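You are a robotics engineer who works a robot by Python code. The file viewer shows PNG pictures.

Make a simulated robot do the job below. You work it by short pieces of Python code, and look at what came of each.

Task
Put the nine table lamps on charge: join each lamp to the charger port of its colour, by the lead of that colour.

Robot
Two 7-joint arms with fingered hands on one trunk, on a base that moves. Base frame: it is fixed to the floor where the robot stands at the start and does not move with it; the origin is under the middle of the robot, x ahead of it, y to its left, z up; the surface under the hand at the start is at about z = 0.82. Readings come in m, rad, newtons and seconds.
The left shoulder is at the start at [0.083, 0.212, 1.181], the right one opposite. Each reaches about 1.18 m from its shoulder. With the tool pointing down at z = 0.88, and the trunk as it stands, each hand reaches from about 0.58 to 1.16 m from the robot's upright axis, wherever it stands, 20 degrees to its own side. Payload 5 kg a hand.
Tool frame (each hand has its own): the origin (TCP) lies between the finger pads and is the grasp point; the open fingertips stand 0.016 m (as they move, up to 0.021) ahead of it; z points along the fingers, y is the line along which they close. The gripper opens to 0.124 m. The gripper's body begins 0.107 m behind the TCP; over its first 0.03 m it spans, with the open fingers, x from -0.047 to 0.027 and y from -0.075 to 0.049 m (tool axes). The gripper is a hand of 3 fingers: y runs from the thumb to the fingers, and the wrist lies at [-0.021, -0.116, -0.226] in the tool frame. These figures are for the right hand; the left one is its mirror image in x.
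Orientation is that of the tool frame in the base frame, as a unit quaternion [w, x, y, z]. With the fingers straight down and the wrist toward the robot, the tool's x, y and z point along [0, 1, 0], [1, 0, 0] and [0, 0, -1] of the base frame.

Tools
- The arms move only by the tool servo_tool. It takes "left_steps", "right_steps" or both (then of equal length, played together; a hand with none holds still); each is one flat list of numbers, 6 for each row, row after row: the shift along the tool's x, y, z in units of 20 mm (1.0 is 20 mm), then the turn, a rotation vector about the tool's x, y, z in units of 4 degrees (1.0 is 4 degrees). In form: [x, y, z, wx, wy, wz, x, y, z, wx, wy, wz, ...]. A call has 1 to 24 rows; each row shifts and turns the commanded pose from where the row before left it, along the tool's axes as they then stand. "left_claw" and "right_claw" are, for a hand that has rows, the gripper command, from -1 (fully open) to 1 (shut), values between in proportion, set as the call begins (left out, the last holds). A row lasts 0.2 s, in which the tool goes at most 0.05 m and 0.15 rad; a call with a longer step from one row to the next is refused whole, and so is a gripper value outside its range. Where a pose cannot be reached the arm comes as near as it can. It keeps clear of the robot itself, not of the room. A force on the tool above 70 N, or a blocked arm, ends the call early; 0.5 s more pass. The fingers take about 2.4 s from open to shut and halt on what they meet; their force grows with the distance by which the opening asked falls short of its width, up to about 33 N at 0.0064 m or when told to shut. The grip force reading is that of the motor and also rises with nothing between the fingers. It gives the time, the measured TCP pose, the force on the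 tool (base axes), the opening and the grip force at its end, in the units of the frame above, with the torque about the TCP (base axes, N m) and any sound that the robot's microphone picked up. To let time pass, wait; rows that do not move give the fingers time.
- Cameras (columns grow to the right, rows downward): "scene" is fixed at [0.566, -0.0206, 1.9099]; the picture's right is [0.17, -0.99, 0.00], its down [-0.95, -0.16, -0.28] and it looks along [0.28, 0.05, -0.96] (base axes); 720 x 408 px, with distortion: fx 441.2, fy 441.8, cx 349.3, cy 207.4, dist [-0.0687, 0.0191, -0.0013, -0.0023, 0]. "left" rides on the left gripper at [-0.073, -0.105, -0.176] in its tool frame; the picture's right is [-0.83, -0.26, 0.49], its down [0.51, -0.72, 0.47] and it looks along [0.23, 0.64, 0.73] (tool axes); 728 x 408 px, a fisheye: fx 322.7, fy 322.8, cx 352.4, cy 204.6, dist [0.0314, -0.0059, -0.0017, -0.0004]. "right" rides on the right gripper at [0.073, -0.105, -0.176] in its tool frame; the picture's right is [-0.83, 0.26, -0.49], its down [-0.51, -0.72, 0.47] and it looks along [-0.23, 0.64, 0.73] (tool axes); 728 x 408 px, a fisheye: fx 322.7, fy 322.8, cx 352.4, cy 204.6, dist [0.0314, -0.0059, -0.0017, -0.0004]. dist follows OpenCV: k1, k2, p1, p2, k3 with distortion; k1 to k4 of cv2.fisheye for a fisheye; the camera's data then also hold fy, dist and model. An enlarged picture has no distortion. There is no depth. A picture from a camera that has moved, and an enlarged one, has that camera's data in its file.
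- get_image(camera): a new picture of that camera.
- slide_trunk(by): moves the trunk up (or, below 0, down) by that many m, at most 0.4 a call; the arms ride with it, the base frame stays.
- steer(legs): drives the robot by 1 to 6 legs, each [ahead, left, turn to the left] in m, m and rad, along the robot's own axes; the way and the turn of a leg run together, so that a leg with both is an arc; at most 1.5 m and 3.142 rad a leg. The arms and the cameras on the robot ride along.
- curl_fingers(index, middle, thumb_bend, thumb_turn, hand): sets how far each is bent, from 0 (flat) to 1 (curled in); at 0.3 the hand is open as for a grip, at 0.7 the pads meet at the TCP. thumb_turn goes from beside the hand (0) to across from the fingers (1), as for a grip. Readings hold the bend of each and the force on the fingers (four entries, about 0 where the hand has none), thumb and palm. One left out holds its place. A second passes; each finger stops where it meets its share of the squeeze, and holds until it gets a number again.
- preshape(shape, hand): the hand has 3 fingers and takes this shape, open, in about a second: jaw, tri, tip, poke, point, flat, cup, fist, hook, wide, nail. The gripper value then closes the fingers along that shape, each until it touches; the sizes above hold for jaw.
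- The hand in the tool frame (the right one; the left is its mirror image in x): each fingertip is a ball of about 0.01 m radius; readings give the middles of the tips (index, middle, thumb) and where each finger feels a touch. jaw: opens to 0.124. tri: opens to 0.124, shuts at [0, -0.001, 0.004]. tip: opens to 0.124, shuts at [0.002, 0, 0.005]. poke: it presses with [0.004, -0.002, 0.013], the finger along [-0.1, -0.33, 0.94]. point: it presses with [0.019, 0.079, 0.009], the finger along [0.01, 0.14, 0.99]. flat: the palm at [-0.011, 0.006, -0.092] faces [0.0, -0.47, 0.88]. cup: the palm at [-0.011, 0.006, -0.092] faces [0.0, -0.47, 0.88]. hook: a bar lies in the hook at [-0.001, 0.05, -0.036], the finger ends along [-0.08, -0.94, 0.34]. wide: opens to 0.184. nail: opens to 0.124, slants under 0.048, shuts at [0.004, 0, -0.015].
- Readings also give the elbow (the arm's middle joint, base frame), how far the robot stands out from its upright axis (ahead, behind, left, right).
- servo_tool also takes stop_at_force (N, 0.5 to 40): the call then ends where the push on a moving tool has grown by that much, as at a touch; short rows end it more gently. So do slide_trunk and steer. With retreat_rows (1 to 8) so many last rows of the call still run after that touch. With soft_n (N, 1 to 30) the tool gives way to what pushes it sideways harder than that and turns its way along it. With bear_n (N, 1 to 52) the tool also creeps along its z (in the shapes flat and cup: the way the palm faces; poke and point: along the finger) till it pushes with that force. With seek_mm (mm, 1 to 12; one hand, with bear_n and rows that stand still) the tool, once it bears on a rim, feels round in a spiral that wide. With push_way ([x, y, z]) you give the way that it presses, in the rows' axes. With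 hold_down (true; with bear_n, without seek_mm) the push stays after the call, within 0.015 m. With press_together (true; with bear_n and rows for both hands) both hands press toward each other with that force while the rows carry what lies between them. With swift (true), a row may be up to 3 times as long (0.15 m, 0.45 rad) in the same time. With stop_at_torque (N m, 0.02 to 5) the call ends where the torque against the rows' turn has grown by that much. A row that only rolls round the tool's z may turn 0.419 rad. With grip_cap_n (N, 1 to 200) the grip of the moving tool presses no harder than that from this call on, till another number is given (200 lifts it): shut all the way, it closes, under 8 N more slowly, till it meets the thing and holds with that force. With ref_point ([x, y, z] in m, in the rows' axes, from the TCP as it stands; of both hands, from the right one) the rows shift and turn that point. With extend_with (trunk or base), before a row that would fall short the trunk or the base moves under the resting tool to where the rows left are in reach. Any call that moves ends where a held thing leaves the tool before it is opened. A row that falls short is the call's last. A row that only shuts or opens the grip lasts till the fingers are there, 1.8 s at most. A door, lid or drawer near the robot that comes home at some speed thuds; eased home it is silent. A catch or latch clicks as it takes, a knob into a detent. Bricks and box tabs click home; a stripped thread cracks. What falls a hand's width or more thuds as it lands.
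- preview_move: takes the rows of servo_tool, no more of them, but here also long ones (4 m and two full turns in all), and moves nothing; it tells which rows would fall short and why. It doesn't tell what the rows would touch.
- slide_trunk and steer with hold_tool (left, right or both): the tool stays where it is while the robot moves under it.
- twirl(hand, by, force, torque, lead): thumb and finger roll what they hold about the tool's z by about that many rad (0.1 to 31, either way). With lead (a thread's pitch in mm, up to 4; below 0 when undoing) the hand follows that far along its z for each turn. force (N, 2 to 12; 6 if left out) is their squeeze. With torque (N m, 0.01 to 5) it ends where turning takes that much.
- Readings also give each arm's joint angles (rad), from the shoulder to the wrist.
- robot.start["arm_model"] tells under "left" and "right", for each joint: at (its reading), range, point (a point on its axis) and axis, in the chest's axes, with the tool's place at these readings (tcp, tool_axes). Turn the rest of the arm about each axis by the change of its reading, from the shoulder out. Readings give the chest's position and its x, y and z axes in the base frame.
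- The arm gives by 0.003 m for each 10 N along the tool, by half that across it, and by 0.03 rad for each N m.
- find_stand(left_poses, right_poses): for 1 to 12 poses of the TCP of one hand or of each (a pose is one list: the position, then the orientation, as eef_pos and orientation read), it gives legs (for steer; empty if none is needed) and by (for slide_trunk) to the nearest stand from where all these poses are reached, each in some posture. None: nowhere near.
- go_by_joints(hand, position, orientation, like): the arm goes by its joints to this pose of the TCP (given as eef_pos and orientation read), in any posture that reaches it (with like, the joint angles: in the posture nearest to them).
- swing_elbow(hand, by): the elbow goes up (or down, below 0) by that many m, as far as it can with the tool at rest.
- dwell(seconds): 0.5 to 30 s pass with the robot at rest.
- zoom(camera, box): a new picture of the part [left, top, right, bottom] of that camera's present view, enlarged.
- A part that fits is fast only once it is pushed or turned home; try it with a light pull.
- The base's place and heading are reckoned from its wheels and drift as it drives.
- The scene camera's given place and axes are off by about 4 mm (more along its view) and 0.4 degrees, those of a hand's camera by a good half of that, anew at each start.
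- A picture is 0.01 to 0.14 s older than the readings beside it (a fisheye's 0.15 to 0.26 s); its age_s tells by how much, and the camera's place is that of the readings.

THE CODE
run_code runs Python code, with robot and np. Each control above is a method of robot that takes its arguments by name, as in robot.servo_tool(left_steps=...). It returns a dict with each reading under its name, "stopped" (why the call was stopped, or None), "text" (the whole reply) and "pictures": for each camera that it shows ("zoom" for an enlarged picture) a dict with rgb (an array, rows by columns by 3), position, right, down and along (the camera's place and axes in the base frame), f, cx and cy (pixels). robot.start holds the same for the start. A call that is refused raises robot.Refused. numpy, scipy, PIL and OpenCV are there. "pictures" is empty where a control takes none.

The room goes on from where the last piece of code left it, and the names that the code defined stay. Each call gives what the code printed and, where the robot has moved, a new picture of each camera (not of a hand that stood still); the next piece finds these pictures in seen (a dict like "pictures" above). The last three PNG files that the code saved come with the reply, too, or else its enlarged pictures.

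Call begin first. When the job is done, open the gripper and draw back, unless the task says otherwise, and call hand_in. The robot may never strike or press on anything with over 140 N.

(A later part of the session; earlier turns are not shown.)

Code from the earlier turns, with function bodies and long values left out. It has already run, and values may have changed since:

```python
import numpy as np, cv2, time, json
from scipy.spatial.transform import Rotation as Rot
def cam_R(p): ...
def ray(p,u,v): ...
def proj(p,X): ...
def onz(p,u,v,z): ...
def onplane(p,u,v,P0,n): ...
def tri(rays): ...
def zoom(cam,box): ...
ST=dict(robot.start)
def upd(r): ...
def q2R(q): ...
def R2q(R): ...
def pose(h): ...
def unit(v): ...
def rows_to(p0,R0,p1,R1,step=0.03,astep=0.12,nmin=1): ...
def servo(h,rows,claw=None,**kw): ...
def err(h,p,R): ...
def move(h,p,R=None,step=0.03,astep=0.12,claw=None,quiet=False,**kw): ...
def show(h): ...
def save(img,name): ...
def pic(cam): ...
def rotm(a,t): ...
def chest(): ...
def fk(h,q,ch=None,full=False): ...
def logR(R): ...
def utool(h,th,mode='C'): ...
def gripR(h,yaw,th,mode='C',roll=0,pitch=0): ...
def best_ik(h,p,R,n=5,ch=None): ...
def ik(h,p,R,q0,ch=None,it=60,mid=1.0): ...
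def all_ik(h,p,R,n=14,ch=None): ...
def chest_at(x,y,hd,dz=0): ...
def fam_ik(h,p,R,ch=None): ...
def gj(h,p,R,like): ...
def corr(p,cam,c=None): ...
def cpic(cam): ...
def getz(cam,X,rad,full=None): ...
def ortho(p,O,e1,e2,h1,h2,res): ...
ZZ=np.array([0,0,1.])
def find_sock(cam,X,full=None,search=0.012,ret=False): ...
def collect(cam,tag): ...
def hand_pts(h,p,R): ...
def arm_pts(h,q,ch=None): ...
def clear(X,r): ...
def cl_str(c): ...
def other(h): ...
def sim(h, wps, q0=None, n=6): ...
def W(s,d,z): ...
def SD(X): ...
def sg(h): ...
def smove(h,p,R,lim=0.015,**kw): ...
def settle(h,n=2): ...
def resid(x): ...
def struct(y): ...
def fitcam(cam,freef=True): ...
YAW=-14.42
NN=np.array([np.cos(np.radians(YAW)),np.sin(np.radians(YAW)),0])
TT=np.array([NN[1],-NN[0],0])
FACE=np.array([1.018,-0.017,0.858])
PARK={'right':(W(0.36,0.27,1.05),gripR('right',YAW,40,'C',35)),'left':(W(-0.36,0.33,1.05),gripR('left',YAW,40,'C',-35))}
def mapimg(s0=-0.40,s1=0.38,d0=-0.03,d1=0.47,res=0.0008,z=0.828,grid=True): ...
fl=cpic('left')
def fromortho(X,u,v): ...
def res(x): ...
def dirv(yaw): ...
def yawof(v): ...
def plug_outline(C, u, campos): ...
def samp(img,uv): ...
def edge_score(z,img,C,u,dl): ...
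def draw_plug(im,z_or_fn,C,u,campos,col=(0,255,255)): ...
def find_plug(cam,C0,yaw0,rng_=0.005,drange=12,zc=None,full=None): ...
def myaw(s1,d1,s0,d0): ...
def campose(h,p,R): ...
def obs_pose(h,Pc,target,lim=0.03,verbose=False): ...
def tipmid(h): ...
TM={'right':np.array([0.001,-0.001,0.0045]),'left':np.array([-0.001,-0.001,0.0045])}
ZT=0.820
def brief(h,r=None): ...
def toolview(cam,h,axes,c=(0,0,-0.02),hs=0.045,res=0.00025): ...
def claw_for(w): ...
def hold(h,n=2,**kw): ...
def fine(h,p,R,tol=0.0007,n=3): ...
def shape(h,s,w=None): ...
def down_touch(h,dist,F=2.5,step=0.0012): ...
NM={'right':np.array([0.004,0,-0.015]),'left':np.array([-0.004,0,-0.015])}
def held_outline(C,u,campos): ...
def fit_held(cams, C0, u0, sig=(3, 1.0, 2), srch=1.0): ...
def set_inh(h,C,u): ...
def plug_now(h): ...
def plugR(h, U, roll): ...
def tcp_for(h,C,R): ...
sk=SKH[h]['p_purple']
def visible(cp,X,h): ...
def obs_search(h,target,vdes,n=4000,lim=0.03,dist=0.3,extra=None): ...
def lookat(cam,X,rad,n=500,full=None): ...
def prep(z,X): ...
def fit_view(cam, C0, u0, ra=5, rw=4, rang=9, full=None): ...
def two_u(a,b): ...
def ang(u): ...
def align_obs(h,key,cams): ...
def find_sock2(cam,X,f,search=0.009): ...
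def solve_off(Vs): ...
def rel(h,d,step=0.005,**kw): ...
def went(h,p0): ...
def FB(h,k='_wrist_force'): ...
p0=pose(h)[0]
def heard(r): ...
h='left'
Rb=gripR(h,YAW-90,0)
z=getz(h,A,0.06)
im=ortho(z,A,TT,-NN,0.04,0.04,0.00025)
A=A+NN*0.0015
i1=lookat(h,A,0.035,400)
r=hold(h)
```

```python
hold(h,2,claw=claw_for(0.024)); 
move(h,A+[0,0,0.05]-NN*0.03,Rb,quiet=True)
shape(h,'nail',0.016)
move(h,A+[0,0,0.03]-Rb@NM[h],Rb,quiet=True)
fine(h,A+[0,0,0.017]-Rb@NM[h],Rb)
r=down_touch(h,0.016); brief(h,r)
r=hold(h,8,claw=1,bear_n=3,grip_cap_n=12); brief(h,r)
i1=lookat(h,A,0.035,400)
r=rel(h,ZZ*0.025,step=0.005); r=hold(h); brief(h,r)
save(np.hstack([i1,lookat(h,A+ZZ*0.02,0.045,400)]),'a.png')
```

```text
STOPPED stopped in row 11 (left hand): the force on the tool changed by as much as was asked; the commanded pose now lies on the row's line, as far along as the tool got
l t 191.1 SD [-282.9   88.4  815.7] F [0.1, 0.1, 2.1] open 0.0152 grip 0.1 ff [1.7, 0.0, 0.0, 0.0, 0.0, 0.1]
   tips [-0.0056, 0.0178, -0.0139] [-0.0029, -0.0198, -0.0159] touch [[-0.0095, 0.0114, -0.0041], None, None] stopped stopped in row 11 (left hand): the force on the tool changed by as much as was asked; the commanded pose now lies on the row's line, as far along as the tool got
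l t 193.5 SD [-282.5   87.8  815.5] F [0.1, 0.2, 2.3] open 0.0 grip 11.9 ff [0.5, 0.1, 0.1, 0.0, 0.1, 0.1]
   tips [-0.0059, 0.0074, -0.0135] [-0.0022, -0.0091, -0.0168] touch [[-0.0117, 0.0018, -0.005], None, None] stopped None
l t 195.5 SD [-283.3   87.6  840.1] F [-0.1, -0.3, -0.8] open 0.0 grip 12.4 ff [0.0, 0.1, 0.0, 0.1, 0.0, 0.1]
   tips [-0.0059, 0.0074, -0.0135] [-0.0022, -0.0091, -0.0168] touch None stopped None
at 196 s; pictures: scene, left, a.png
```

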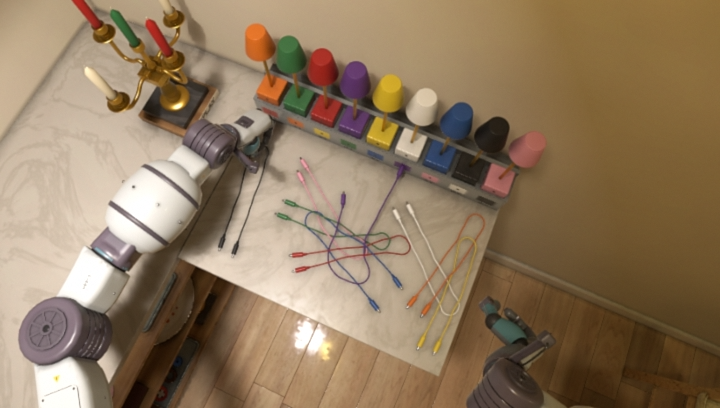

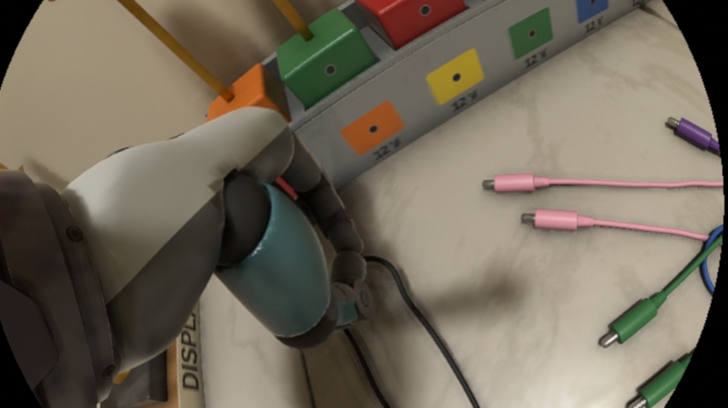

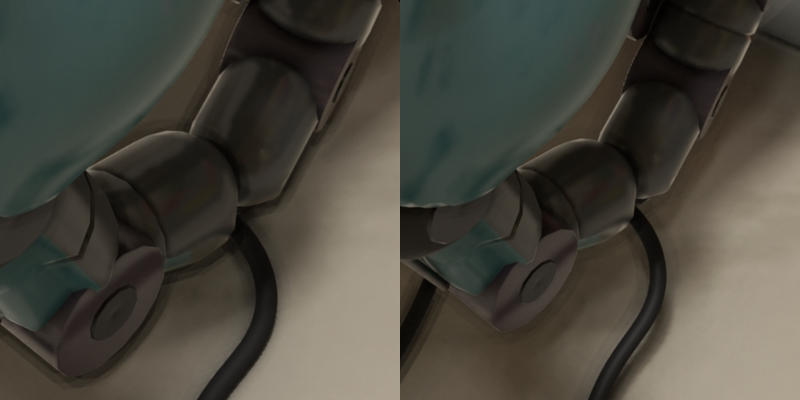

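```python
hold(h,2,claw=1,grip_cap_n=30)
Rb2=gripR(h,YAW-75,0)
r=smove(h,W(-0.28,0.16,0.95)-Rb@NM[h],Rb2,step=0.01,astep=0.04,lim=0.01); brief(h,r)
r=smove(h,W(-0.27,0.26,1.05)-Rb@NM[h],Rb2,step=0.01); hold(h); brief(h,r)
```

```text
move left err [-0.3 -1.2 -0.9] 0.32 F [-0.1, 0.0, 0.6]
l t 199.4 SD [-282.8  160.   934.1] F [-0.1, 0.0, 0.6] open 0.0 grip 30.5 ff [0.0, 0.0, 0.0, 0.0, 0.0, 0.1]
   tips [-0.0067, 0.0072, -0.0144] [-0.0028, -0.0083, -0.0166] touch None stopped None
move left err [-2.1  0.5  0.9] 0.32 F [0.0, 0.2, 0.2]
l t 203.4 SD [-273.8  262.3 1036. ] F [0.1, 0.4, -0.4] open 0.0 grip 30.2 ff [0.0, 0.0, 0.0, 0.0, 0.0, 0.1]
   tips [-0.0067, 0.0072, -0.0144] [-0.0028, -0.0083, -0.0166] touch None stopped None
at 203 s; pictures: scene, left
```

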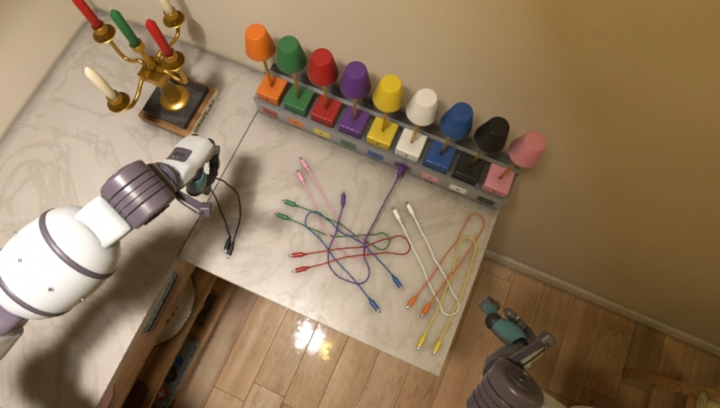

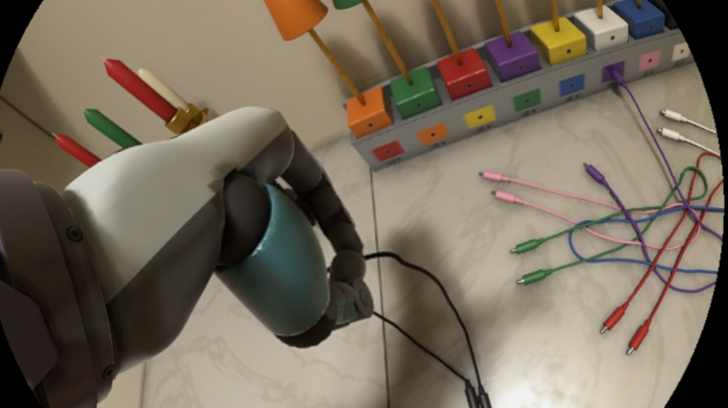

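```python
fs=cpic('scene')
for n,a,b in(('white front cup',(465,43),(119,103)),('green cup',(572,43),(137,47)),('white back cup',(596,78),(173,18)),('red cup',(602,122),(173,60)),('red tip',(700,80),(149,21))):
    X,e=tri([ray(fl,*a),ray(fs,*b)]); print(n,X,SD(X),e)
print('white front tip',SD(onz(fs,88,71,1.21)),'red left cup',SD(onz(fs,103,33,1.1)))
print('book',[SD(onz(fs,*uv,0.84)).round(3) for uv in((140,117),(190,137),(218,90))])
save(mapimg(-0.9,-0.1,-0.05,0.75,0.0013),'map.png')
```

```text
white front cup [0.962  0.5574 1.0603] [-0.5424  0.1973  1.0603] [0.9, 0.9]
green cup [1.0808 0.532  1.1016] [-0.5473  0.0759  1.1016] [1.4, 1.4]
white back cup [1.2018 0.5029 1.0544] [-0.5493 -0.0486  1.0544] [2.2, 2.2]
red cup [1.0597 0.4427 1.1035] [-0.4556  0.0741  1.1035] [0.7, 0.7]
red tip [1.0658 0.4457 1.2171] [-0.46    0.0689  1.2171] [3.8, 3.8]
white front tip [-0.5181  0.2065  1.21  ] red left cup [-0.6423  0.0736  1.1   ]
book [array([-0.633,  0.147,  0.84 ]), array([-0.476,  0.144,  0.84 ]), array([-0.476, -0.012,  0.84 ])]
at 203 s; pictures: map.png
```

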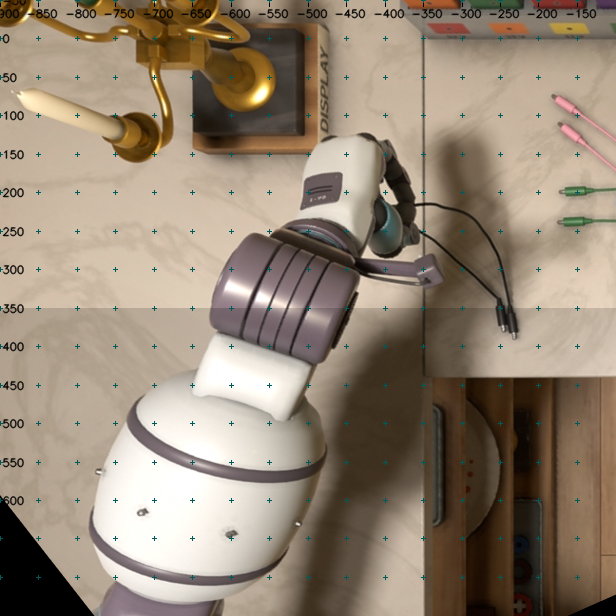

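```python
def segd(P,a,b):
    a=np.array(a);b=np.array(b); t=np.clip(((P-a)@(b-a))/((b-a)@(b-a)),0,1); return np.linalg.norm(P-a-t[:,None]*(b-a),axis=1)
HP=np.array([[0.002,0.02,0.0,0.011],[0,-0.02,0.0,0.011],[0,-0.04,-0.05,0.02],[0.005,0.04,-0.06,0.018],[-0.015,0.035,-0.05,0.016],[-0.011,0.0,-0.105,0.038],[-0.015,-0.045,-0.13,0.04],[-0.021,-0.075,-0.172,0.058],[-0.021,-0.116,-0.226,0.07],[0.072,-0.109,-0.18,0.018],[0.078,-0.122,-0.196,0.018]])
def clear(X,r):
    d=(X-FACE)@NN; s=(X-FACE)@TT
    lamp=np.sqrt(np.maximum(-d,0)**2+np.maximum(X[:,2]-1.15,0)**2+np.maximum(np.abs(s)-0.345,0)**2)-r
    wall=0.085-d-r; P=np.stack([s,-d],1); cs=[(-0.543,0.2),(-0.456,0.074),(-0.549,-0.05),(-0.642,0.074)]
    hd=np.min([segd(P,cs[i],cs[(i+1)%4]) for i in range(4)]+[segd(P,cs[0],cs[2]),segd(P,cs[1],cs[3])],0)-0.03
    cand=np.sqrt(np.maximum(hd,0)**2+np.maximum(X[:,2]-1.23,0)**2)-r
    book=np.sqrt(np.maximum(np.abs(s+0.555)-0.085,0)**2+np.maximum(-d-0.15,0)**2+np.maximum(X[:,2]-0.87,0)**2)-r
    tab=X[:,2]-ZT-r
    return dict(lamp=lamp[2:].min(),tip=lamp[:2].min(),wall=wall.min(),cand=min(cand.min(),book.min()),tab=tab[2:].min())
smove(h,W(-0.28,0.17,0.95)-Rb@NM[h],Rb2,step=0.01)
smove(h,W(-0.28,0.115,0.88)-Rb@NM[h],Rb2,step=0.01)
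smove(h,W(-0.28,0.095,0.838)-Rb@NM[h],Rb2,step=0.008,lim=0.005)
hold(h,4,claw=claw_for(0.022)); rel(h,ZZ*0.05,step=0.01)
smove(h,W(-0.3,0.36,1.08),gripR(h,YAW-60,10))
save(mapimg(res=0.001),'map.png')
save(mapimg(-0.12,0.19,0.14,0.34,0.0004,grid=True),'m1.png')
```

```text
move left err [ 0.5 -1.7 -0.6] 0.36 F [0.2, -0.1, 0.0]
move left err [2.4 2.8 0.9] 0.27 F [0.1, -0.4, 0.8]
move left err [-2.  -0.5 -0.3] 0.27 F [0.8, 0.6, -0.2]
move left err [-2.9 -0.4  1.2] 0.41 F [-0.3, 0.1, 0.4]
at 218 s; pictures: scene, left, map.png, m1.png
```

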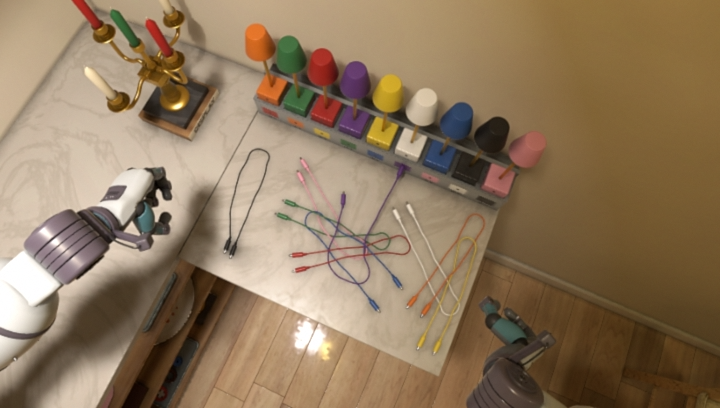

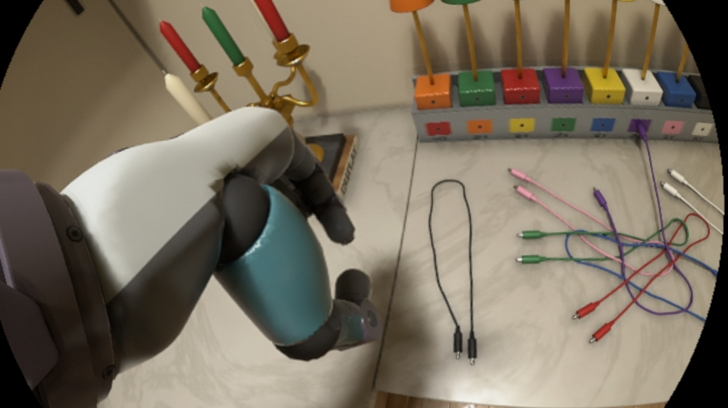

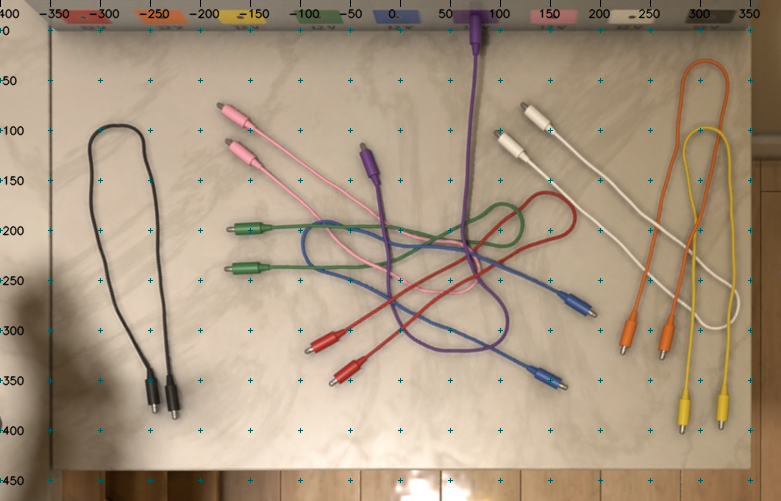

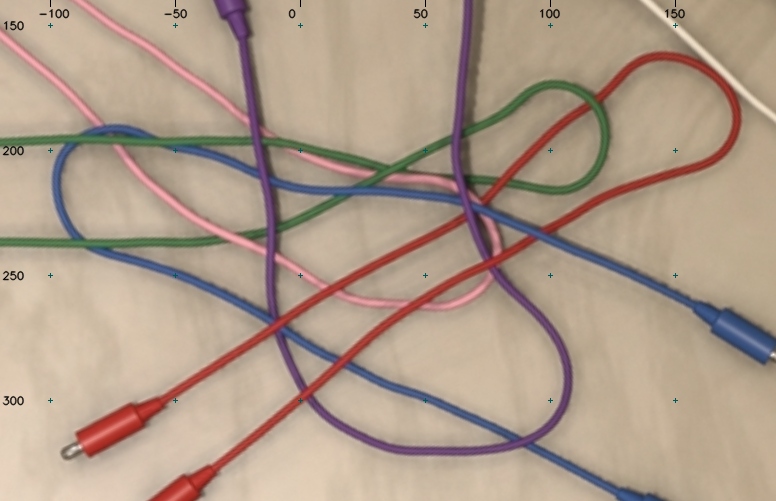

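```python
def branch_ik(h,p,R,br):
    out=[]
    for q7 in(-2.4,-0.8,0.8,2.4):
        for s in ([2.0,0.4,-1.6,1.3],[1.7,1.0,-1.0,1.6]):
            q,e,mg,pts=ik(h,p,R,s+([-2.0,1.3] if br=='A' else [1.1,-1.3])+[q7],it=40)
            if e<0.002 and (q[5]>0)==(br=='A') and pts[3][2]>0.98: out.append((mg,q,pts))
    return max(out,key=lambda x:x[0]) if out else None
for nm,P,yw,th in(('yel',W(0.331,0.16,0.816),YAW-180,0),('yel up',W(0.3,0.2,1.2),YAW-180,0),('or',W(0.32,0.1,0.816),YAW-180,-12),('mid',W(-0.1,0.3,1.2),YAW-180,0),('lay0',W(-0.4,0.35,1.18),YAW-180,0),('lay1',W(-0.72,0.34,0.83),YAW-180,0),('lay2',W(-0.7,0.6,0.83),YAW-180,0),('red',W(0.16,0.2,0.816),YAW-80,0)):
    for br in'AB':
        b=branch_ik('left',P,gripR('left',yw,th),br)
        print(nm,br,None if b is None else (round(b[0],2),b[1].round(2),cl_str(clear(*arm_pts('left',b[1])))))
```

```text
yel A (0.34, array([ 1.91, -0.06, -1.52,  0.9 , -1.23,  1.1 ,  2.12]), 'lamp 69 tip 149 wall 154 cand 460 tab 26')
yel B (0.34, array([ 1.87, -0.06, -1.43,  0.9 ,  1.81, -1.14, -1.  ]), 'lamp 69 tip 149 wall 154 cand 464 tab 26')
yel up A (0.44, array([ 2.4 ,  0.03, -1.47,  1.01, -0.93,  1.35,  2.34]), 'lamp 194 tip 195 wall 194 cand 442 tab 329')
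yel up B (0.42, array([ 2.31,  0.02, -1.29,  1.01,  2.04, -1.44, -0.75]), 'lamp 194 tip 195 wall 194 cand 435 tab 315')
or A (0.33, array([ 1.9 , -0.07, -1.48,  0.83, -1.33,  0.99,  2.  ]), 'lamp 56 tip 89 wall 141 cand 465 tab 25')
or B (0.32, array([ 1.87, -0.08, -1.42,  0.83,  1.74, -1.02, -1.14]), 'lamp 56 tip 89 wall 141 cand 468 tab 25')
mid A (0.43, array([ 2.39,  0.71, -1.48,  1.36, -0.84,  1.57,  2.09]), 'lamp 286 tip 293 wall 294 cand 275 tab 318')
mid B (0.38, array([ 2.3 ,  0.7 , -1.33,  1.36,  2.22, -1.63, -1.  ]), 'lamp 286 tip 293 wall 294 cand 275 tab 306')
lay0 A (0.15, array([ 2.52,  0.86, -1.81,  0.93, -0.74,  1.86,  1.55]), 'lamp 329 tip 344 wall 344 cand 110 tab 325')
lay0 B (0.11, array([ 2.46,  0.87, -1.67,  0.93,  2.32, -1.89, -1.56]), 'lamp 329 tip 344 wall 344 cand 110 tab 318')
lay1 A None
lay1 B None
lay2 A (0.1, array([ 1.97,  1.02, -1.87,  0.31, -0.83,  1.91,  0.62]), 'lamp 650 tip 678 wall 594 cand 351 tab 40')
lay2 B (0.07, array([ 1.92,  1.02, -1.65,  0.31,  2.14, -1.93, -2.51]), 'lamp 650 tip 678 wall 594 cand 351 tab 40')
red A (0.56, array([ 2.07,  0.3 , -1.81,  1.65, -2.3 ,  1.21, -1.64]), 'lamp 142 tip 169 wall 227 cand 355 tab 26')
red B (0.69, array([ 1.92,  0.32, -1.62,  1.65,  0.74, -1.32,  1.38]), 'lamp 142 tip 169 wall 227 cand 359 tab 26')
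at 218 s; pictures: none, as the robot has not moved
```

```python
h='left'
def nailpose(h,s,d,z,yaw,th=0,roll=0):
    R=gripR(h,YAW+yaw,th,'C',roll*sg(h)); return W(s,d,z)-R@NM[h],R
route=[(0.331,0.16,0.9,-180,0),(0.331,0.16,0.83,-180,0),(0.31,0.17,1.05,-170,0),(0.26,0.22,1.28,-150,0,20),(0.0,0.28,1.3,-120,0,20),(-0.42,0.27,1.3,-90,0,20),(-0.42,0.29,1.2,-90,0,20),(-0.43,0.45,1.02,-90,0,10),(-0.44,0.64,0.835,-90,0)]
start=nailpose(h,0.0,0.3,1.05,-120)
b=branch_ik(h,*start,'B'); print(b[0],b[1]); q=b[1]
q0=np.array(ST[h+'_joint angles']); print(q0)
for w in route:
    c,q=sim(h,[nailpose(h,*w)],q); print(w,cl_str(c),q.round(2))
for s in(-0.5,-0.58,-0.66):
    qq=q
    for w in((s,0.29,1.3,-90,0,20),(s,0.3,1.2,-90,0,20),(s,0.45,1.02,-90,0,10),(s,0.64,0.835,-90,0)):
        c,qq=sim(h,[nailpose(h,*w)],qq); print(w,cl_str(c))
```

```text
0.5959844496792388 [ 2.0593  0.7958 -1.322   1.9173  1.381  -1.1718  0.367 ]
[ 2.145  1.234 -1.337  1.955 -1.922  1.33  -2.075]
(0.331, 0.16, 0.9, -180, 0) lamp 65 tip 145 wall 150 cand 342 tab 95 jm 342 -e -0 oth 83 [ 1.93 -0.06 -1.37  0.92  1.81 -1.21 -0.95]
(0.331, 0.16, 0.83, -180, 0) lamp 65 tip 145 wall 150 cand 462 tab 25 jm 327 -e -0 oth 97 [ 1.86 -0.07 -1.42  0.87  1.8  -1.15 -1.02]
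(0.31, 0.17, 1.05, -170, 0) lamp 71 tip 148 wall 156 cand 417 tab 69 jm 363 -e -0 oth 72 [ 2.11  0.04 -1.37  1.1   1.84 -1.22 -0.63]
(0.26, 0.22, 1.28, -150, 0, 20) lamp 126 tip 161 wall 191 cand 416 tab 285 jm 396 -e -0 oth 78 [ 2.51 -0.01 -1.43  0.99  1.91 -1.61 -0.22]
(0.0, 0.28, 1.3, -120, 0, 20) lamp 228 tip 237 wall 246 cand 394 tab 349 jm 356 -e -0 oth 143 [ 2.55  0.5  -1.46  1.38  1.85 -1.65  0.17]
(-0.42, 0.27, 1.3, -90, 0, 20) lamp 265 tip 278 wall 284 cand 99 tab 341 jm 288 -e -0 oth 344 [ 2.56  0.71 -1.57  0.8   1.66 -1.72 -0.14]
(-0.42, 0.29, 1.2, -90, 0, 20) lamp 242 tip 277 wall 294 cand 65 tab 318 jm 340 -e -0 oth 513 [ 2.44  0.87 -1.55  1.09  1.64 -1.61 -0.02]
(-0.43, 0.45, 1.02, -90, 0, 10) lamp 266 tip 307 wall 337 cand 76 tab 212 jm 448 -e -0 oth 546 [ 2.06  1.4  -1.36  1.76  1.54 -1.25  0.12]
(-0.44, 0.64, 0.835, -90, 0) lamp 426 tip 461 wall 503 cand 213 tab 30 jm 454 -e -0 oth 616 [ 1.62  1.84 -1.5   2.06  1.51 -0.51 -0.02]
(-0.5, 0.29, 1.3, -90, 0, 20) lamp 316 tip 332 wall 304 cand 59 tab 64 jm 251 -e -0 oth 490
(-0.5, 0.3, 1.2, -90, 0, 20) lamp 284 tip 317 wall 309 cand 14 tab 317 jm 310 -e -0 oth 509
(-0.5, 0.45, 1.02, -90, 0, 10) lamp 303 tip 341 wall 345 cand 40 tab 212 jm 433 -e -0 oth 544
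(-0.5, 0.64, 0.835, -90, 0) lamp 444 tip 479 wall 503 cand 192 tab 30 jm 602 -e -0 oth 615
(-0.58, 0.29, 1.3, -90, 0, 20) lamp 357 tip 378 wall 330 cand 51 tab 64 jm 246 -e -38 oth 492
(-0.58, 0.3, 1.2, -90, 0, 20) lamp 331 tip 362 wall 314 cand 11 tab 322 jm 299 -e -0 oth 492
(-0.58, 0.45, 1.02, -90, 0, 10) lamp 348 tip 384 wall 345 cand 38 tab 212 jm 406 -e -0 oth 530
(-0.58, 0.64, 0.835, -90, 0) lamp 476 tip 510 wall 503 cand 190 tab 30 jm 796 -e -0 oth 614
(-0.66, 0.29, 1.3, -90, 0, 20) lamp 402 tip 427 wall 357 cand 81 tab 62 jm 69 -e -74 oth 475
(-0.66, 0.3, 1.2, -90, 0, 20) lamp 389 tip 422 wall 350 cand 71 tab 332 jm 10 -e -47 oth 471
(-0.66, 0.45, 1.02, -90, 0, 10) lamp 295 tip 327 wall 278 cand -16 tab 324 jm 0 -e -269 oth 452
(-0.66, 0.64, 0.835, -90, 0) lamp 244 tip 269 wall 241 cand -18 tab 196 jm 0 -e -342 oth 447
at 218 s; pictures: none, as the robot has not moved
```

```python
PARK['right']=(W(0.48,0.33,1.05),gripR('right',YAW,40,'C',35))
smove('right',*PARK['right'])
def jpath(h,q1):
    q0=np.array(ST[h+'_joint angles']); worst={}; Xo,ro=arm_pts(other(h),ST[other(h)+'_joint angles'])
    for t in np.linspace(0,1,25):
        X,r=arm_pts(h,q0+(q1-q0)*t); c=clear(X,r); c['oth']=(np.linalg.norm(X[:,None]-Xo[None],axis=2)-r[:,None]-ro[None]).min()
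        for k,v in c.items(): worst[k]=min(worst.get(k,9),v)
    return worst
def to_branch(h,p,R,br,lim=0.06):
    b=branch_ik(h,p,R,br); w=jpath(h,b[1]); print('joint path',cl_str(w))
    assert min(w.values())>lim
    gj(h,p,R,b[1])
h='left'
smove(h,*nailpose(h,-0.05,0.34,1.12,-70,0,10))
to_branch(h,*nailpose(h,-0.05,0.34,1.12,-120,0,10),'B')
def cord_at(s,d,yaw,rgbfun,half=0.008):
    # where the cord lies across the given spot, from the scene camera
    X=W(s,d,0.822); u=dirv(YAW+yaw); w=np.cross(ZZ,u); z=getz('scene',X,0.05)
    im=ortho(z,X,w,-u,0.03,0.03,0.0002); f=im.astype(float); sc=rgbfun(f[...,0],f[...,1],f[...,2])[130:171].mean(0)
    sc=np.convolve(sc,np.ones(13)/13,'same'); k=int(half/0.0002); i=150-k+np.argmax(sc[150-k:150+k+1]); X=X+w*(i-150)*0.0002
    cv2.drawMarker(im,(int(i),150),(0,255,255),cv2.MARKER_CROSS,10,1); print('cord',(SD(X)*1000).round(1)); return SD(X),im
COL={'yellow':lambda r,g,b:(r+g)/2-b-abs(r-g),'orange':lambda r,g,b:r-g/2-b/2,'red':lambda r,g,b:r-g,'green':lambda r,g,b:g-r,'blue':lambda r,g,b:b-r,'pink':lambda r,g,b:r-g,'black':lambda r,g,b:-r-g-b,'purple':lambda r,g,b:(r+b)/2-g,'white':lambda r,g,b:r+g+b}
def cord_grab(h,s,d,yaw,th=0,w=0.016,zlo=0.839):
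    shape(h,'nail',w)
    smove(h,*nailpose(h,s,d,0.93,yaw,th)); smove(h,*nailpose(h,s,d,0.855,yaw,th),lim=0.005)
    fine(h,*nailpose(h,s,d,zlo,yaw,th),tol=0.001)
    r=down_touch(h,0.016); p,R=pose(h); print('nails at',(SD(p+R@NM[h])*1000).round(1),r.get(h+'_touch'))
    r=hold(h,8,claw=1,bear_n=3,grip_cap_n=12,push_way=list(utool(h,th)[1])); 
    r=rel(h,ZZ*0.012,step=0.004); hold(h,2,claw=1,grip_cap_n=30); r=rel(h,ZZ*0.025,step=0.005); brief(h,r)
    p,R=pose(h); return lookat(h,p+R@NM[h],0.05,400)
sd,im=cord_at(0.330,0.145,-180,COL['yellow'])
im2=cord_grab(h,sd[0],sd[1],-180)
save(np.hstack([cv2.resize(im,(400,400)),im2]),'a.png')
```

```text
move right err [ 1.1 -2.4 -0.6] 0.09 F [0.4, -0.4, 0.7]
move left err [ 1.9 -0.1  2. ] 0.27 F [0.2, 0.3, -0.9]
joint path lamp 208 tip 178 wall 225 cand 356 tab 296 oth 249
gj left None [0.6 0.2 1. ] 0.29 [2.248, 0.836, -1.379, 1.868, 1.614, -1.37, 0.288] [0.4251, 0.5432, 1.231]
cord [330.8 145.  822. ]
move left err [-2.4 -0.2  1.7] 0.17 F [0.1, 0.9, -0.6]
move left err [ 3.2 -0.  -2.6] 0.17 F [-0.5, 0.4, -0.1]
STOPPED stopped in row 10 (left hand): the force on the tool changed by as much as was asked; the commanded pose now lies on the row's line, as far along as the tool got
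nails at [330.8 146.4 831.5] None
l t 247.8 SD [329.9 142.1 852.3] F [0.2, 0.0, 0.3] open 0.0 grip 30.3 ff [0.1, 0.1, 0.1, 0.0, 0.1, 0.1]
   tips [-0.0071, 0.0059, -0.0144] [-0.0031, -0.0101, -0.0156] touch None stopped None
at 248 s; pictures: scene, right, left, a.png
```

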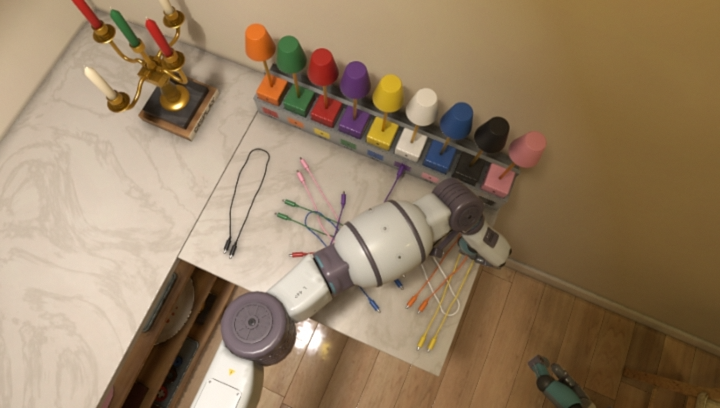

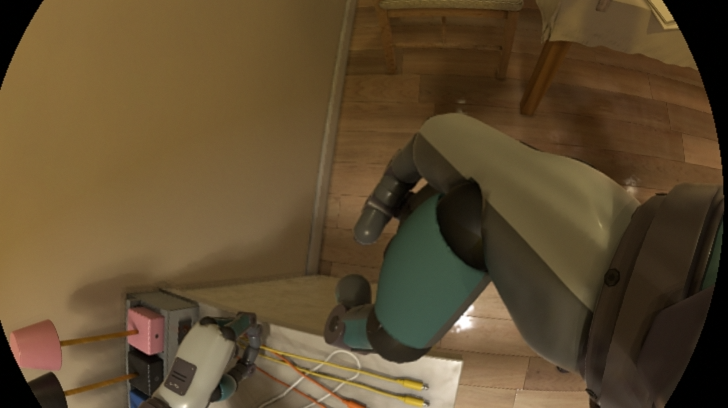

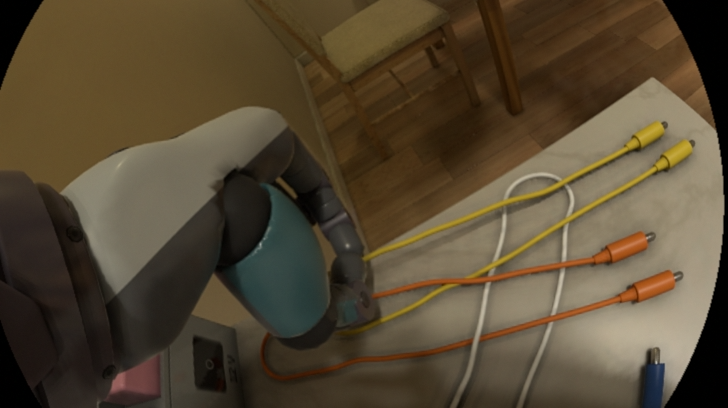

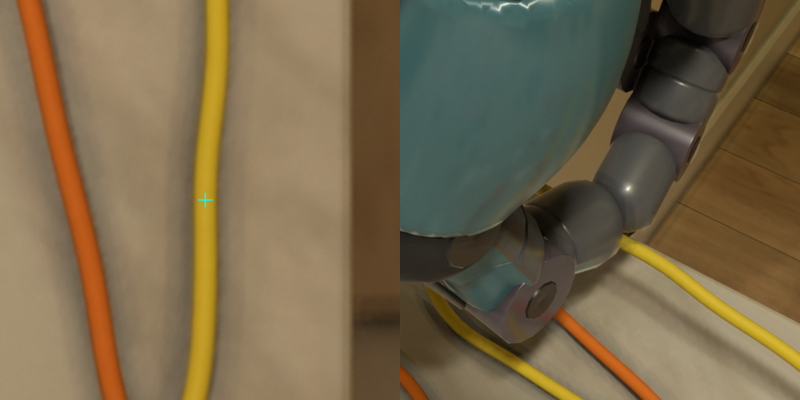

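```python
smove(h,*nailpose(h,0.30,0.13,0.95,-175),step=0.007)
smove(h,*nailpose(h,0.29,0.13,1.05,-170),step=0.007); hold(h)
def view(cam,X,rad,n=500): return lookat(cam,np.array(X),rad,n)
save(np.hstack([view('right',W(0.29,0.22,0.9),0.17),view('left',W(0.29,0.25,0.84),0.13)]),'a.png')
```

```text
move left err [-0.7  0.   1.7] 0.26 F [-0.5, 0.7, -0.8]
move left err [-0.8  1.6 -1.5] 0.42 F [0.2, 0.4, -0.3]
at 255 s; pictures: scene, left, a.png
```

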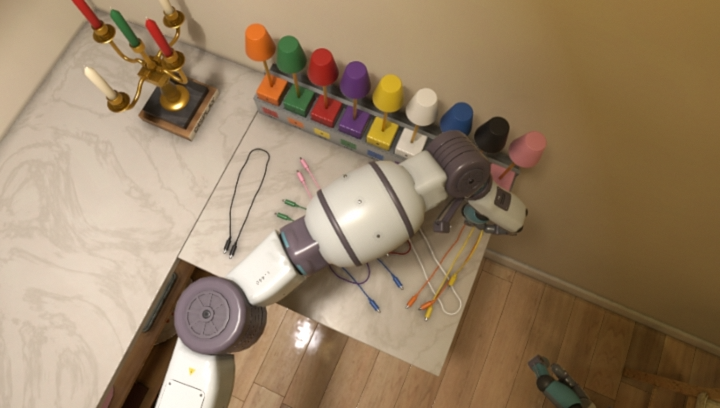

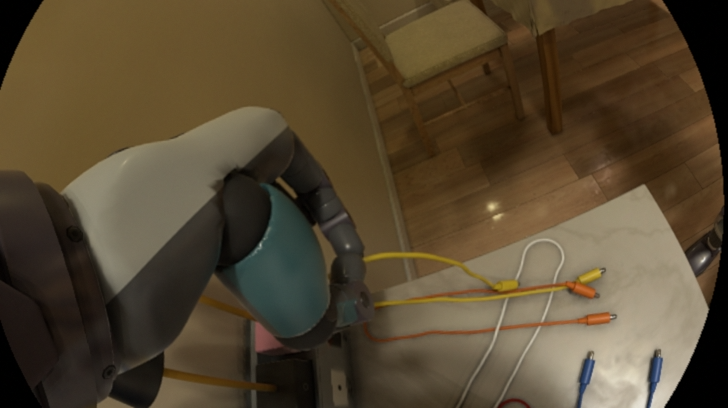

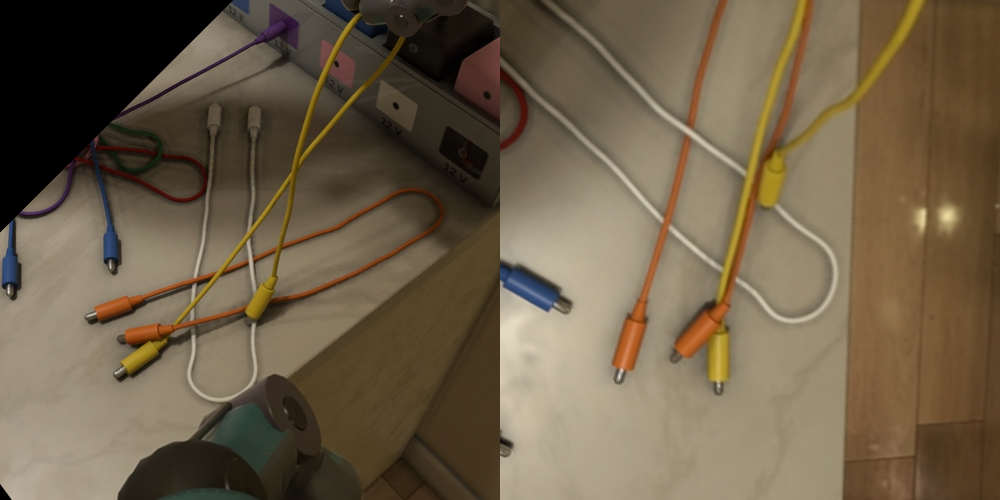

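```python
smove(h,*nailpose(h,0.28,0.15,1.14,-165,0,10),step=0.006); hold(h)
i1=view('right',W(0.29,0.24,0.88),0.13,400)
smove(h,*nailpose(h,0.27,0.19,1.25,-155,0,20),step=0.006); r=hold(h); print(heard(r))
save(np.hstack([i1,view('right',W(0.28,0.24,0.88),0.13,400)]),'a.png')
```

```text
move left err [ 0.2 -2.4  1.7] 0.43 F [-0.2, 0.0, -0.6]
move left err [ 0.5  2.2 -0.1] 0.36 F [-0.9, 0.5, -1.0]
[]
at 266 s; pictures: scene, left, a.png
```

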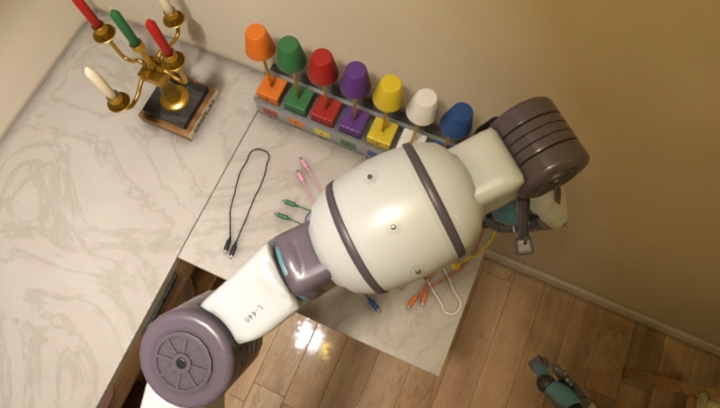

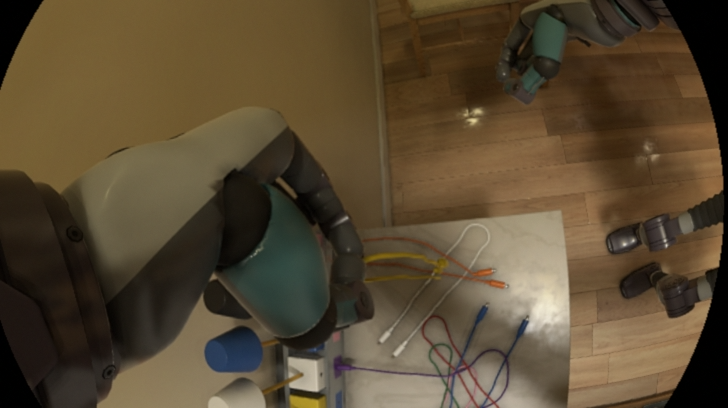

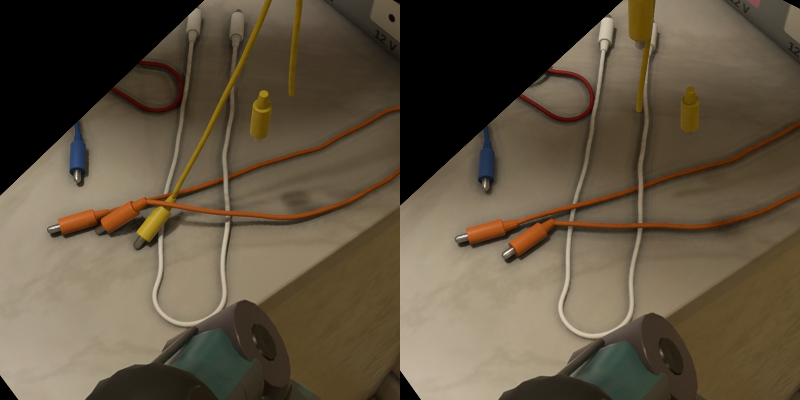

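```python
r=upd(robot.dwell(seconds=5)); print(heard(r))
save(np.hstack([view('right',W(0.27,0.19,0.92),0.11,400),view('left',W(0.27,0.19,0.95),0.08,400)]),'a.png')
```

```text
[]
at 275 s; pictures: scene, a.png
```

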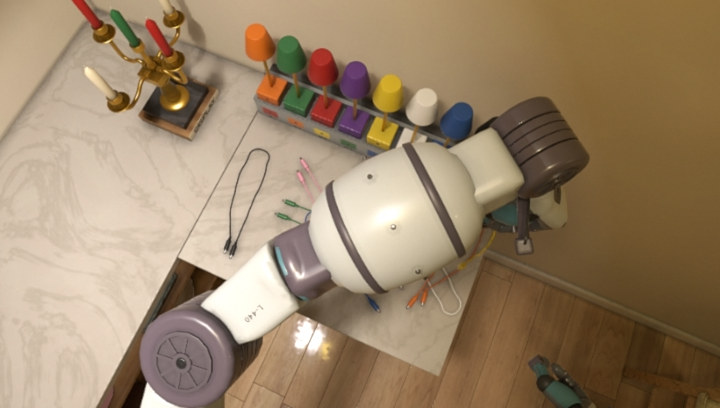

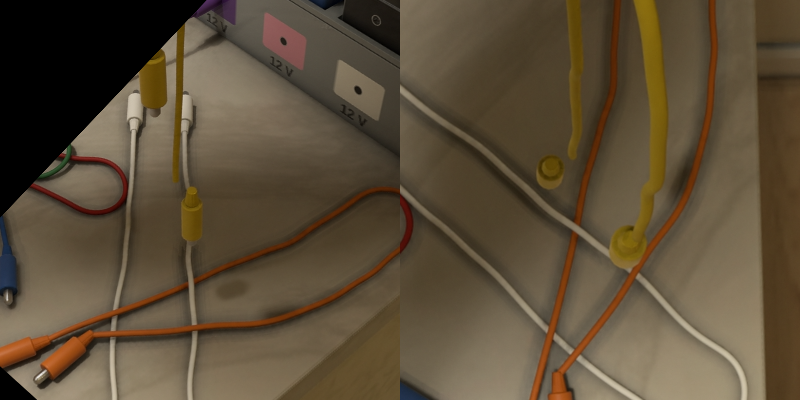

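```python
def path(h,wps,step=0.012,astep=0.05,lim=0.015,**kw):
    w,q=sim(h,wps)
    if min(w['lamp'],w['cand'],w['wall'],w['tab'],w['oth'])<lim or w['-e']<-0.004: raise RuntimeError('unsafe '+cl_str(w))
    p0,R0=pose(h); rows=[]
    for p,R in wps: rows+=rows_to(p0,R0,np.array(p),R,step,astep); p0,R0=np.array(p),R
    r=None; hd=[]
    for i in range(0,len(rows),24):
        r=servo(h,rows[i:i+24],**kw); hd+=heard(r)
        if r['stopped']: break
    print('path',h,'err',*err(h,*wps[-1]),'F',FB(h),hd); return r
path(h,[nailpose(h,0.22,0.23,1.28,-148,0,20),nailpose(h,0.0,0.28,1.28,-120,0,20),nailpose(h,-0.42,0.27,1.28,-90,0,20)])
r=upd(robot.dwell(seconds=3))
path(h,[nailpose(h,-0.42,0.28,1.21,-90,0,20),nailpose(h,-0.42,0.33,1.17,-90,0,20),nailpose(h,-0.425,0.48,1.02,-90,0,10),nailpose(h,-0.435,0.61,0.88,-90,0),nailpose(h,-0.44,0.64,0.84,-90,0)],step=0.009)
hold(h)
save(mapimg(-0.75,-0.2,0.15,0.75,0.0014),'map.png')
```

```text
path left err [-1.7 -1.7  2.1] 0.69 F [ 0.7 -0.1 -0.1] []
path left err [ 1.  -0.9  0.3] 0.26 F [0.9 0.8 0.5] []
at 314 s; pictures: scene, left, map.png
```

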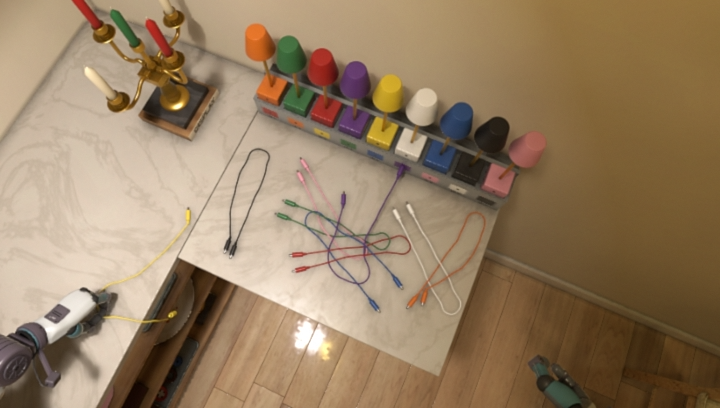

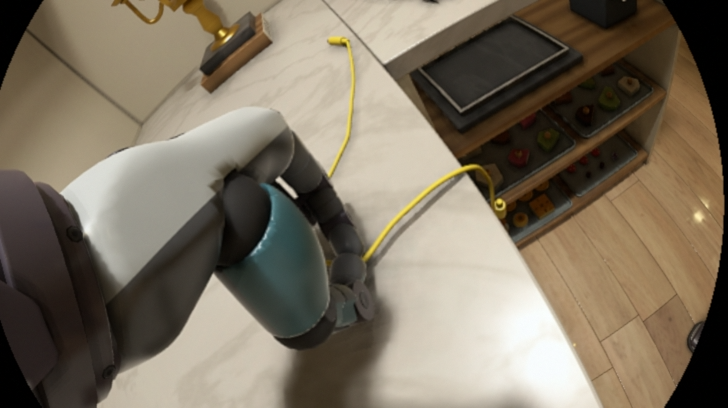

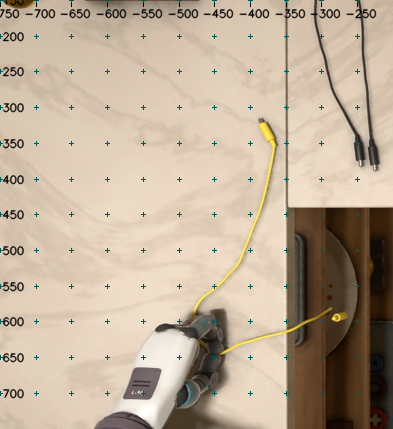

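```python
path(h,[nailpose(h,-0.42,0.61,0.92,-90,0),nailpose(h,-0.42,0.57,1.0,-90,0)],step=0.005); hold(h)
i1=view(h,W(-0.37,0.55,0.83),0.12,400)
path(h,[nailpose(h,-0.45,0.53,1.06,-90,0)],step=0.005); hold(h)
save(np.hstack([i1,view(h,W(-0.42,0.52,0.85),0.12,400)]),'a.png')
```

```text
path left err [-2.4 -0.8 -1. ] 0.35 F [ 0.5  0.1 -1.6] []
path left err [ 2.5  0.7 -1.2] 0.36 F [-0.1 -0.   0.2] []
at 331 s; pictures: scene, left, a.png
```

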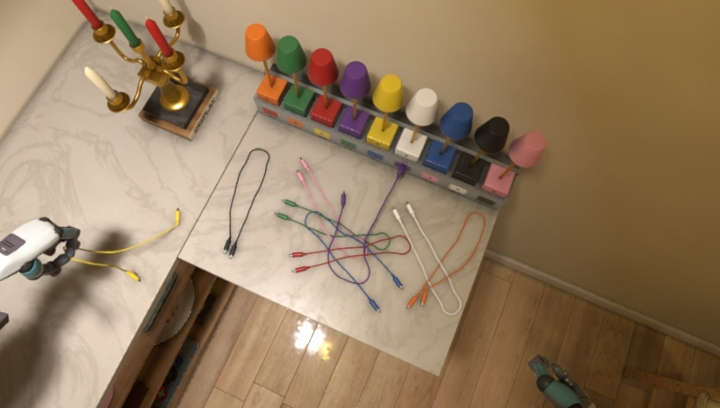

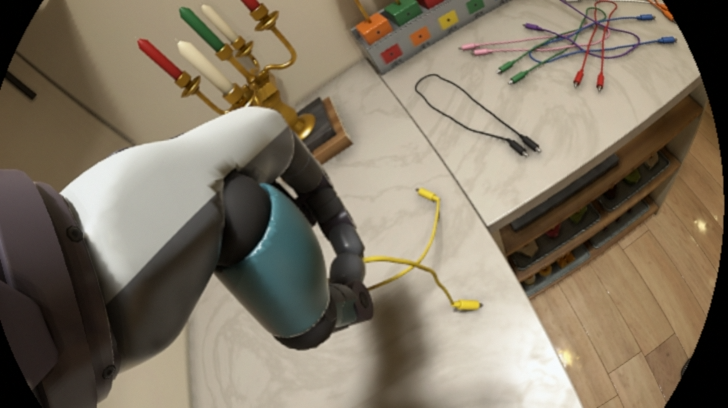

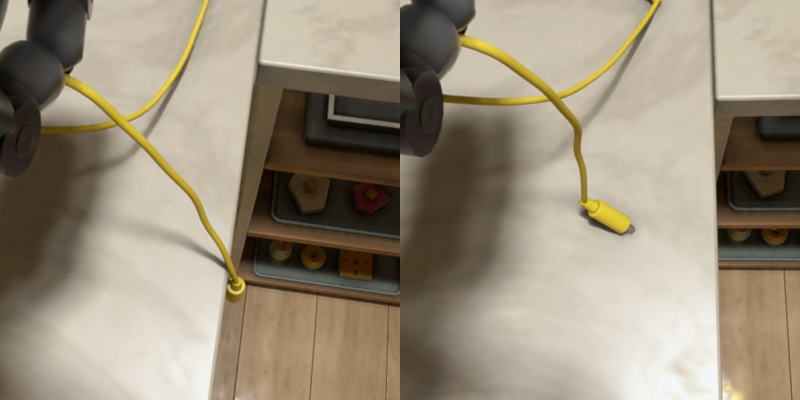

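```python
wps=[nailpose(h,-0.48,0.42,1.11,-50,20,15),nailpose(h,-0.52,0.35,1.09,-30,25,20),nailpose(h,-0.57,0.345,1.03,-30,25,20),nailpose(h,-0.68,0.34,0.92,-30,25,15),nailpose(h,-0.76,0.34,0.845,-35,15,5)]
q=None
for w in wps:
    c,q=sim(h,[w],q); print(cl_str(c))
path(h,wps,step=0.006,lim=0.03); hold(h)
save(mapimg(-0.95,-0.2,0.15,0.75,0.0014),'map.png')
```

```text
lamp 412 tip 419 wall 458 cand 144 tab 268 jm 617 -e -0 oth 629
lamp 392 tip 375 wall 407 cand 95 tab 264 jm 629 -e -0 oth 623
lamp 400 tip 386 wall 402 cand 96 tab 204 jm 687 -e -0 oth 622
lamp 421 tip 416 wall 398 cand 110 tab 98 jm 817 -e -0 oth 616
lamp 465 tip 488 wall 391 cand 158 tab 35 jm 578 -e -0 oth 603
path left err [-1.  -1.   0.7] 0.56 F [-0.4  0.2 -0.7] []
at 354 s; pictures: scene, left, map.png
```

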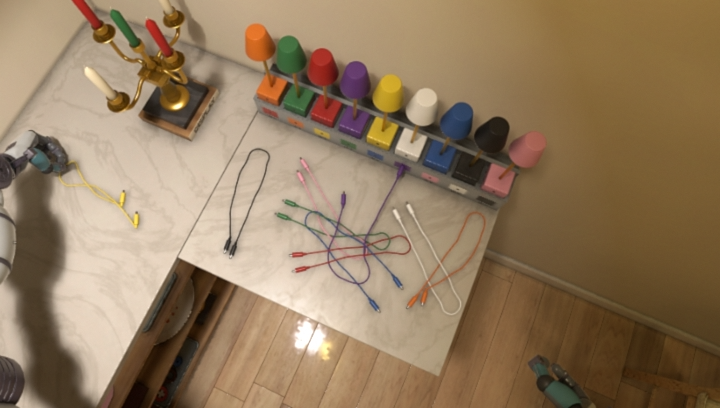

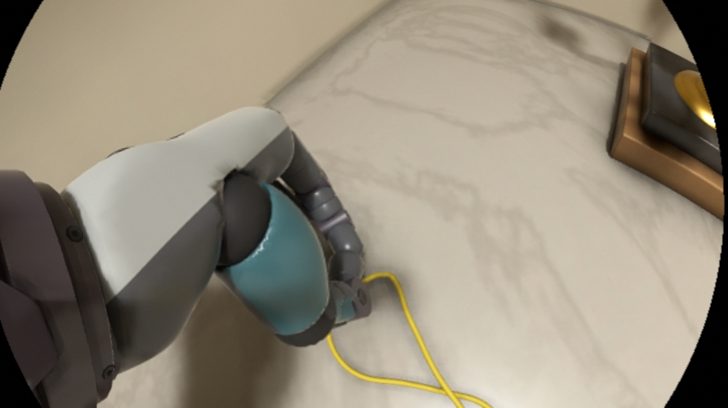

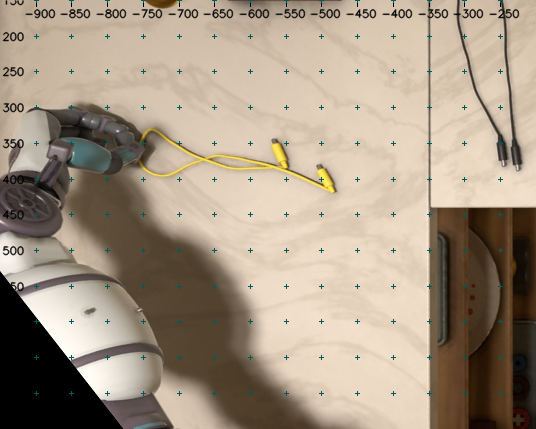

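```python
from scipy.spatial.transform import Slerp
def glide(h,wps,lim=0.015,n=18,win=6,**kw):
    w,q=sim(h,wps)
    if min(w['lamp'],w['cand'],w['wall'],w['tab'],w['oth'])<lim or w['-e']<-0.004: raise RuntimeError('unsafe '+cl_str(w))
    p0,R0=pose(h); Ps=np.array([p0]+[np.array(w_[0]) for w_ in wps]); Rs=Rot.from_matrix([R0]+[w_[1] for w_ in wps])
    L=np.r_[0,np.cumsum([max(np.linalg.norm(Ps[i+1]-Ps[i]),0.33*(Rs[i].inv()*Rs[i+1]).magnitude(),1e-5) for i in range(len(wps))])]
    assert L[-1]/n<0.049,L[-1]
    t=np.linspace(0,L[-1],n+1); P=np.stack([np.interp(t,L,Ps[:,k]) for k in range(3)],1)
    P=np.vstack([P[:1].repeat(win-1,0),P,P[-1:].repeat(win-1,0)]); t=np.r_[[0]*(win-1),t,[L[-1]]*(win-1)]
    k=np.ones(win)/win; P=np.stack([np.convolve(P[:,j],k,'valid') for j in range(3)],1); t=np.clip(np.convolve(t,k,'valid'),0,L[-1])
    RR=Slerp(L,Rs)(t).as_matrix(); rows=[]
    for i in range(len(P)-1): rows.append(list(RR[i].T@(P[i+1]-P[i])/0.02)+list(np.degrees(logR(RR[i].T@RR[i+1]))/4))
    r=servo(h,rows,**kw); print('glide',h,'err',*err(h,*wps[-1]),'F',FB(h),heard(r)); return r
def let_go(h,up=0.07):
    hold(h,4,claw=claw_for(0.024),grip_cap_n=200); rel(h,ZZ*up,step=0.012)
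let_go(h)
path(h,[nailpose(h,-0.55,0.45,1.05,-50,15,10),nailpose(h,-0.3,0.42,1.08,-90,0,10)],step=0.035,astep=0.12)
save(mapimg(0.05,0.37,0.0,0.42,0.0007),'map.png')
```

```text
path left err [-1.5 -0.9 -1.7] 0.32 F [-0.6 -0.4  0.2] []
at 364 s; pictures: scene, left, map.png
```

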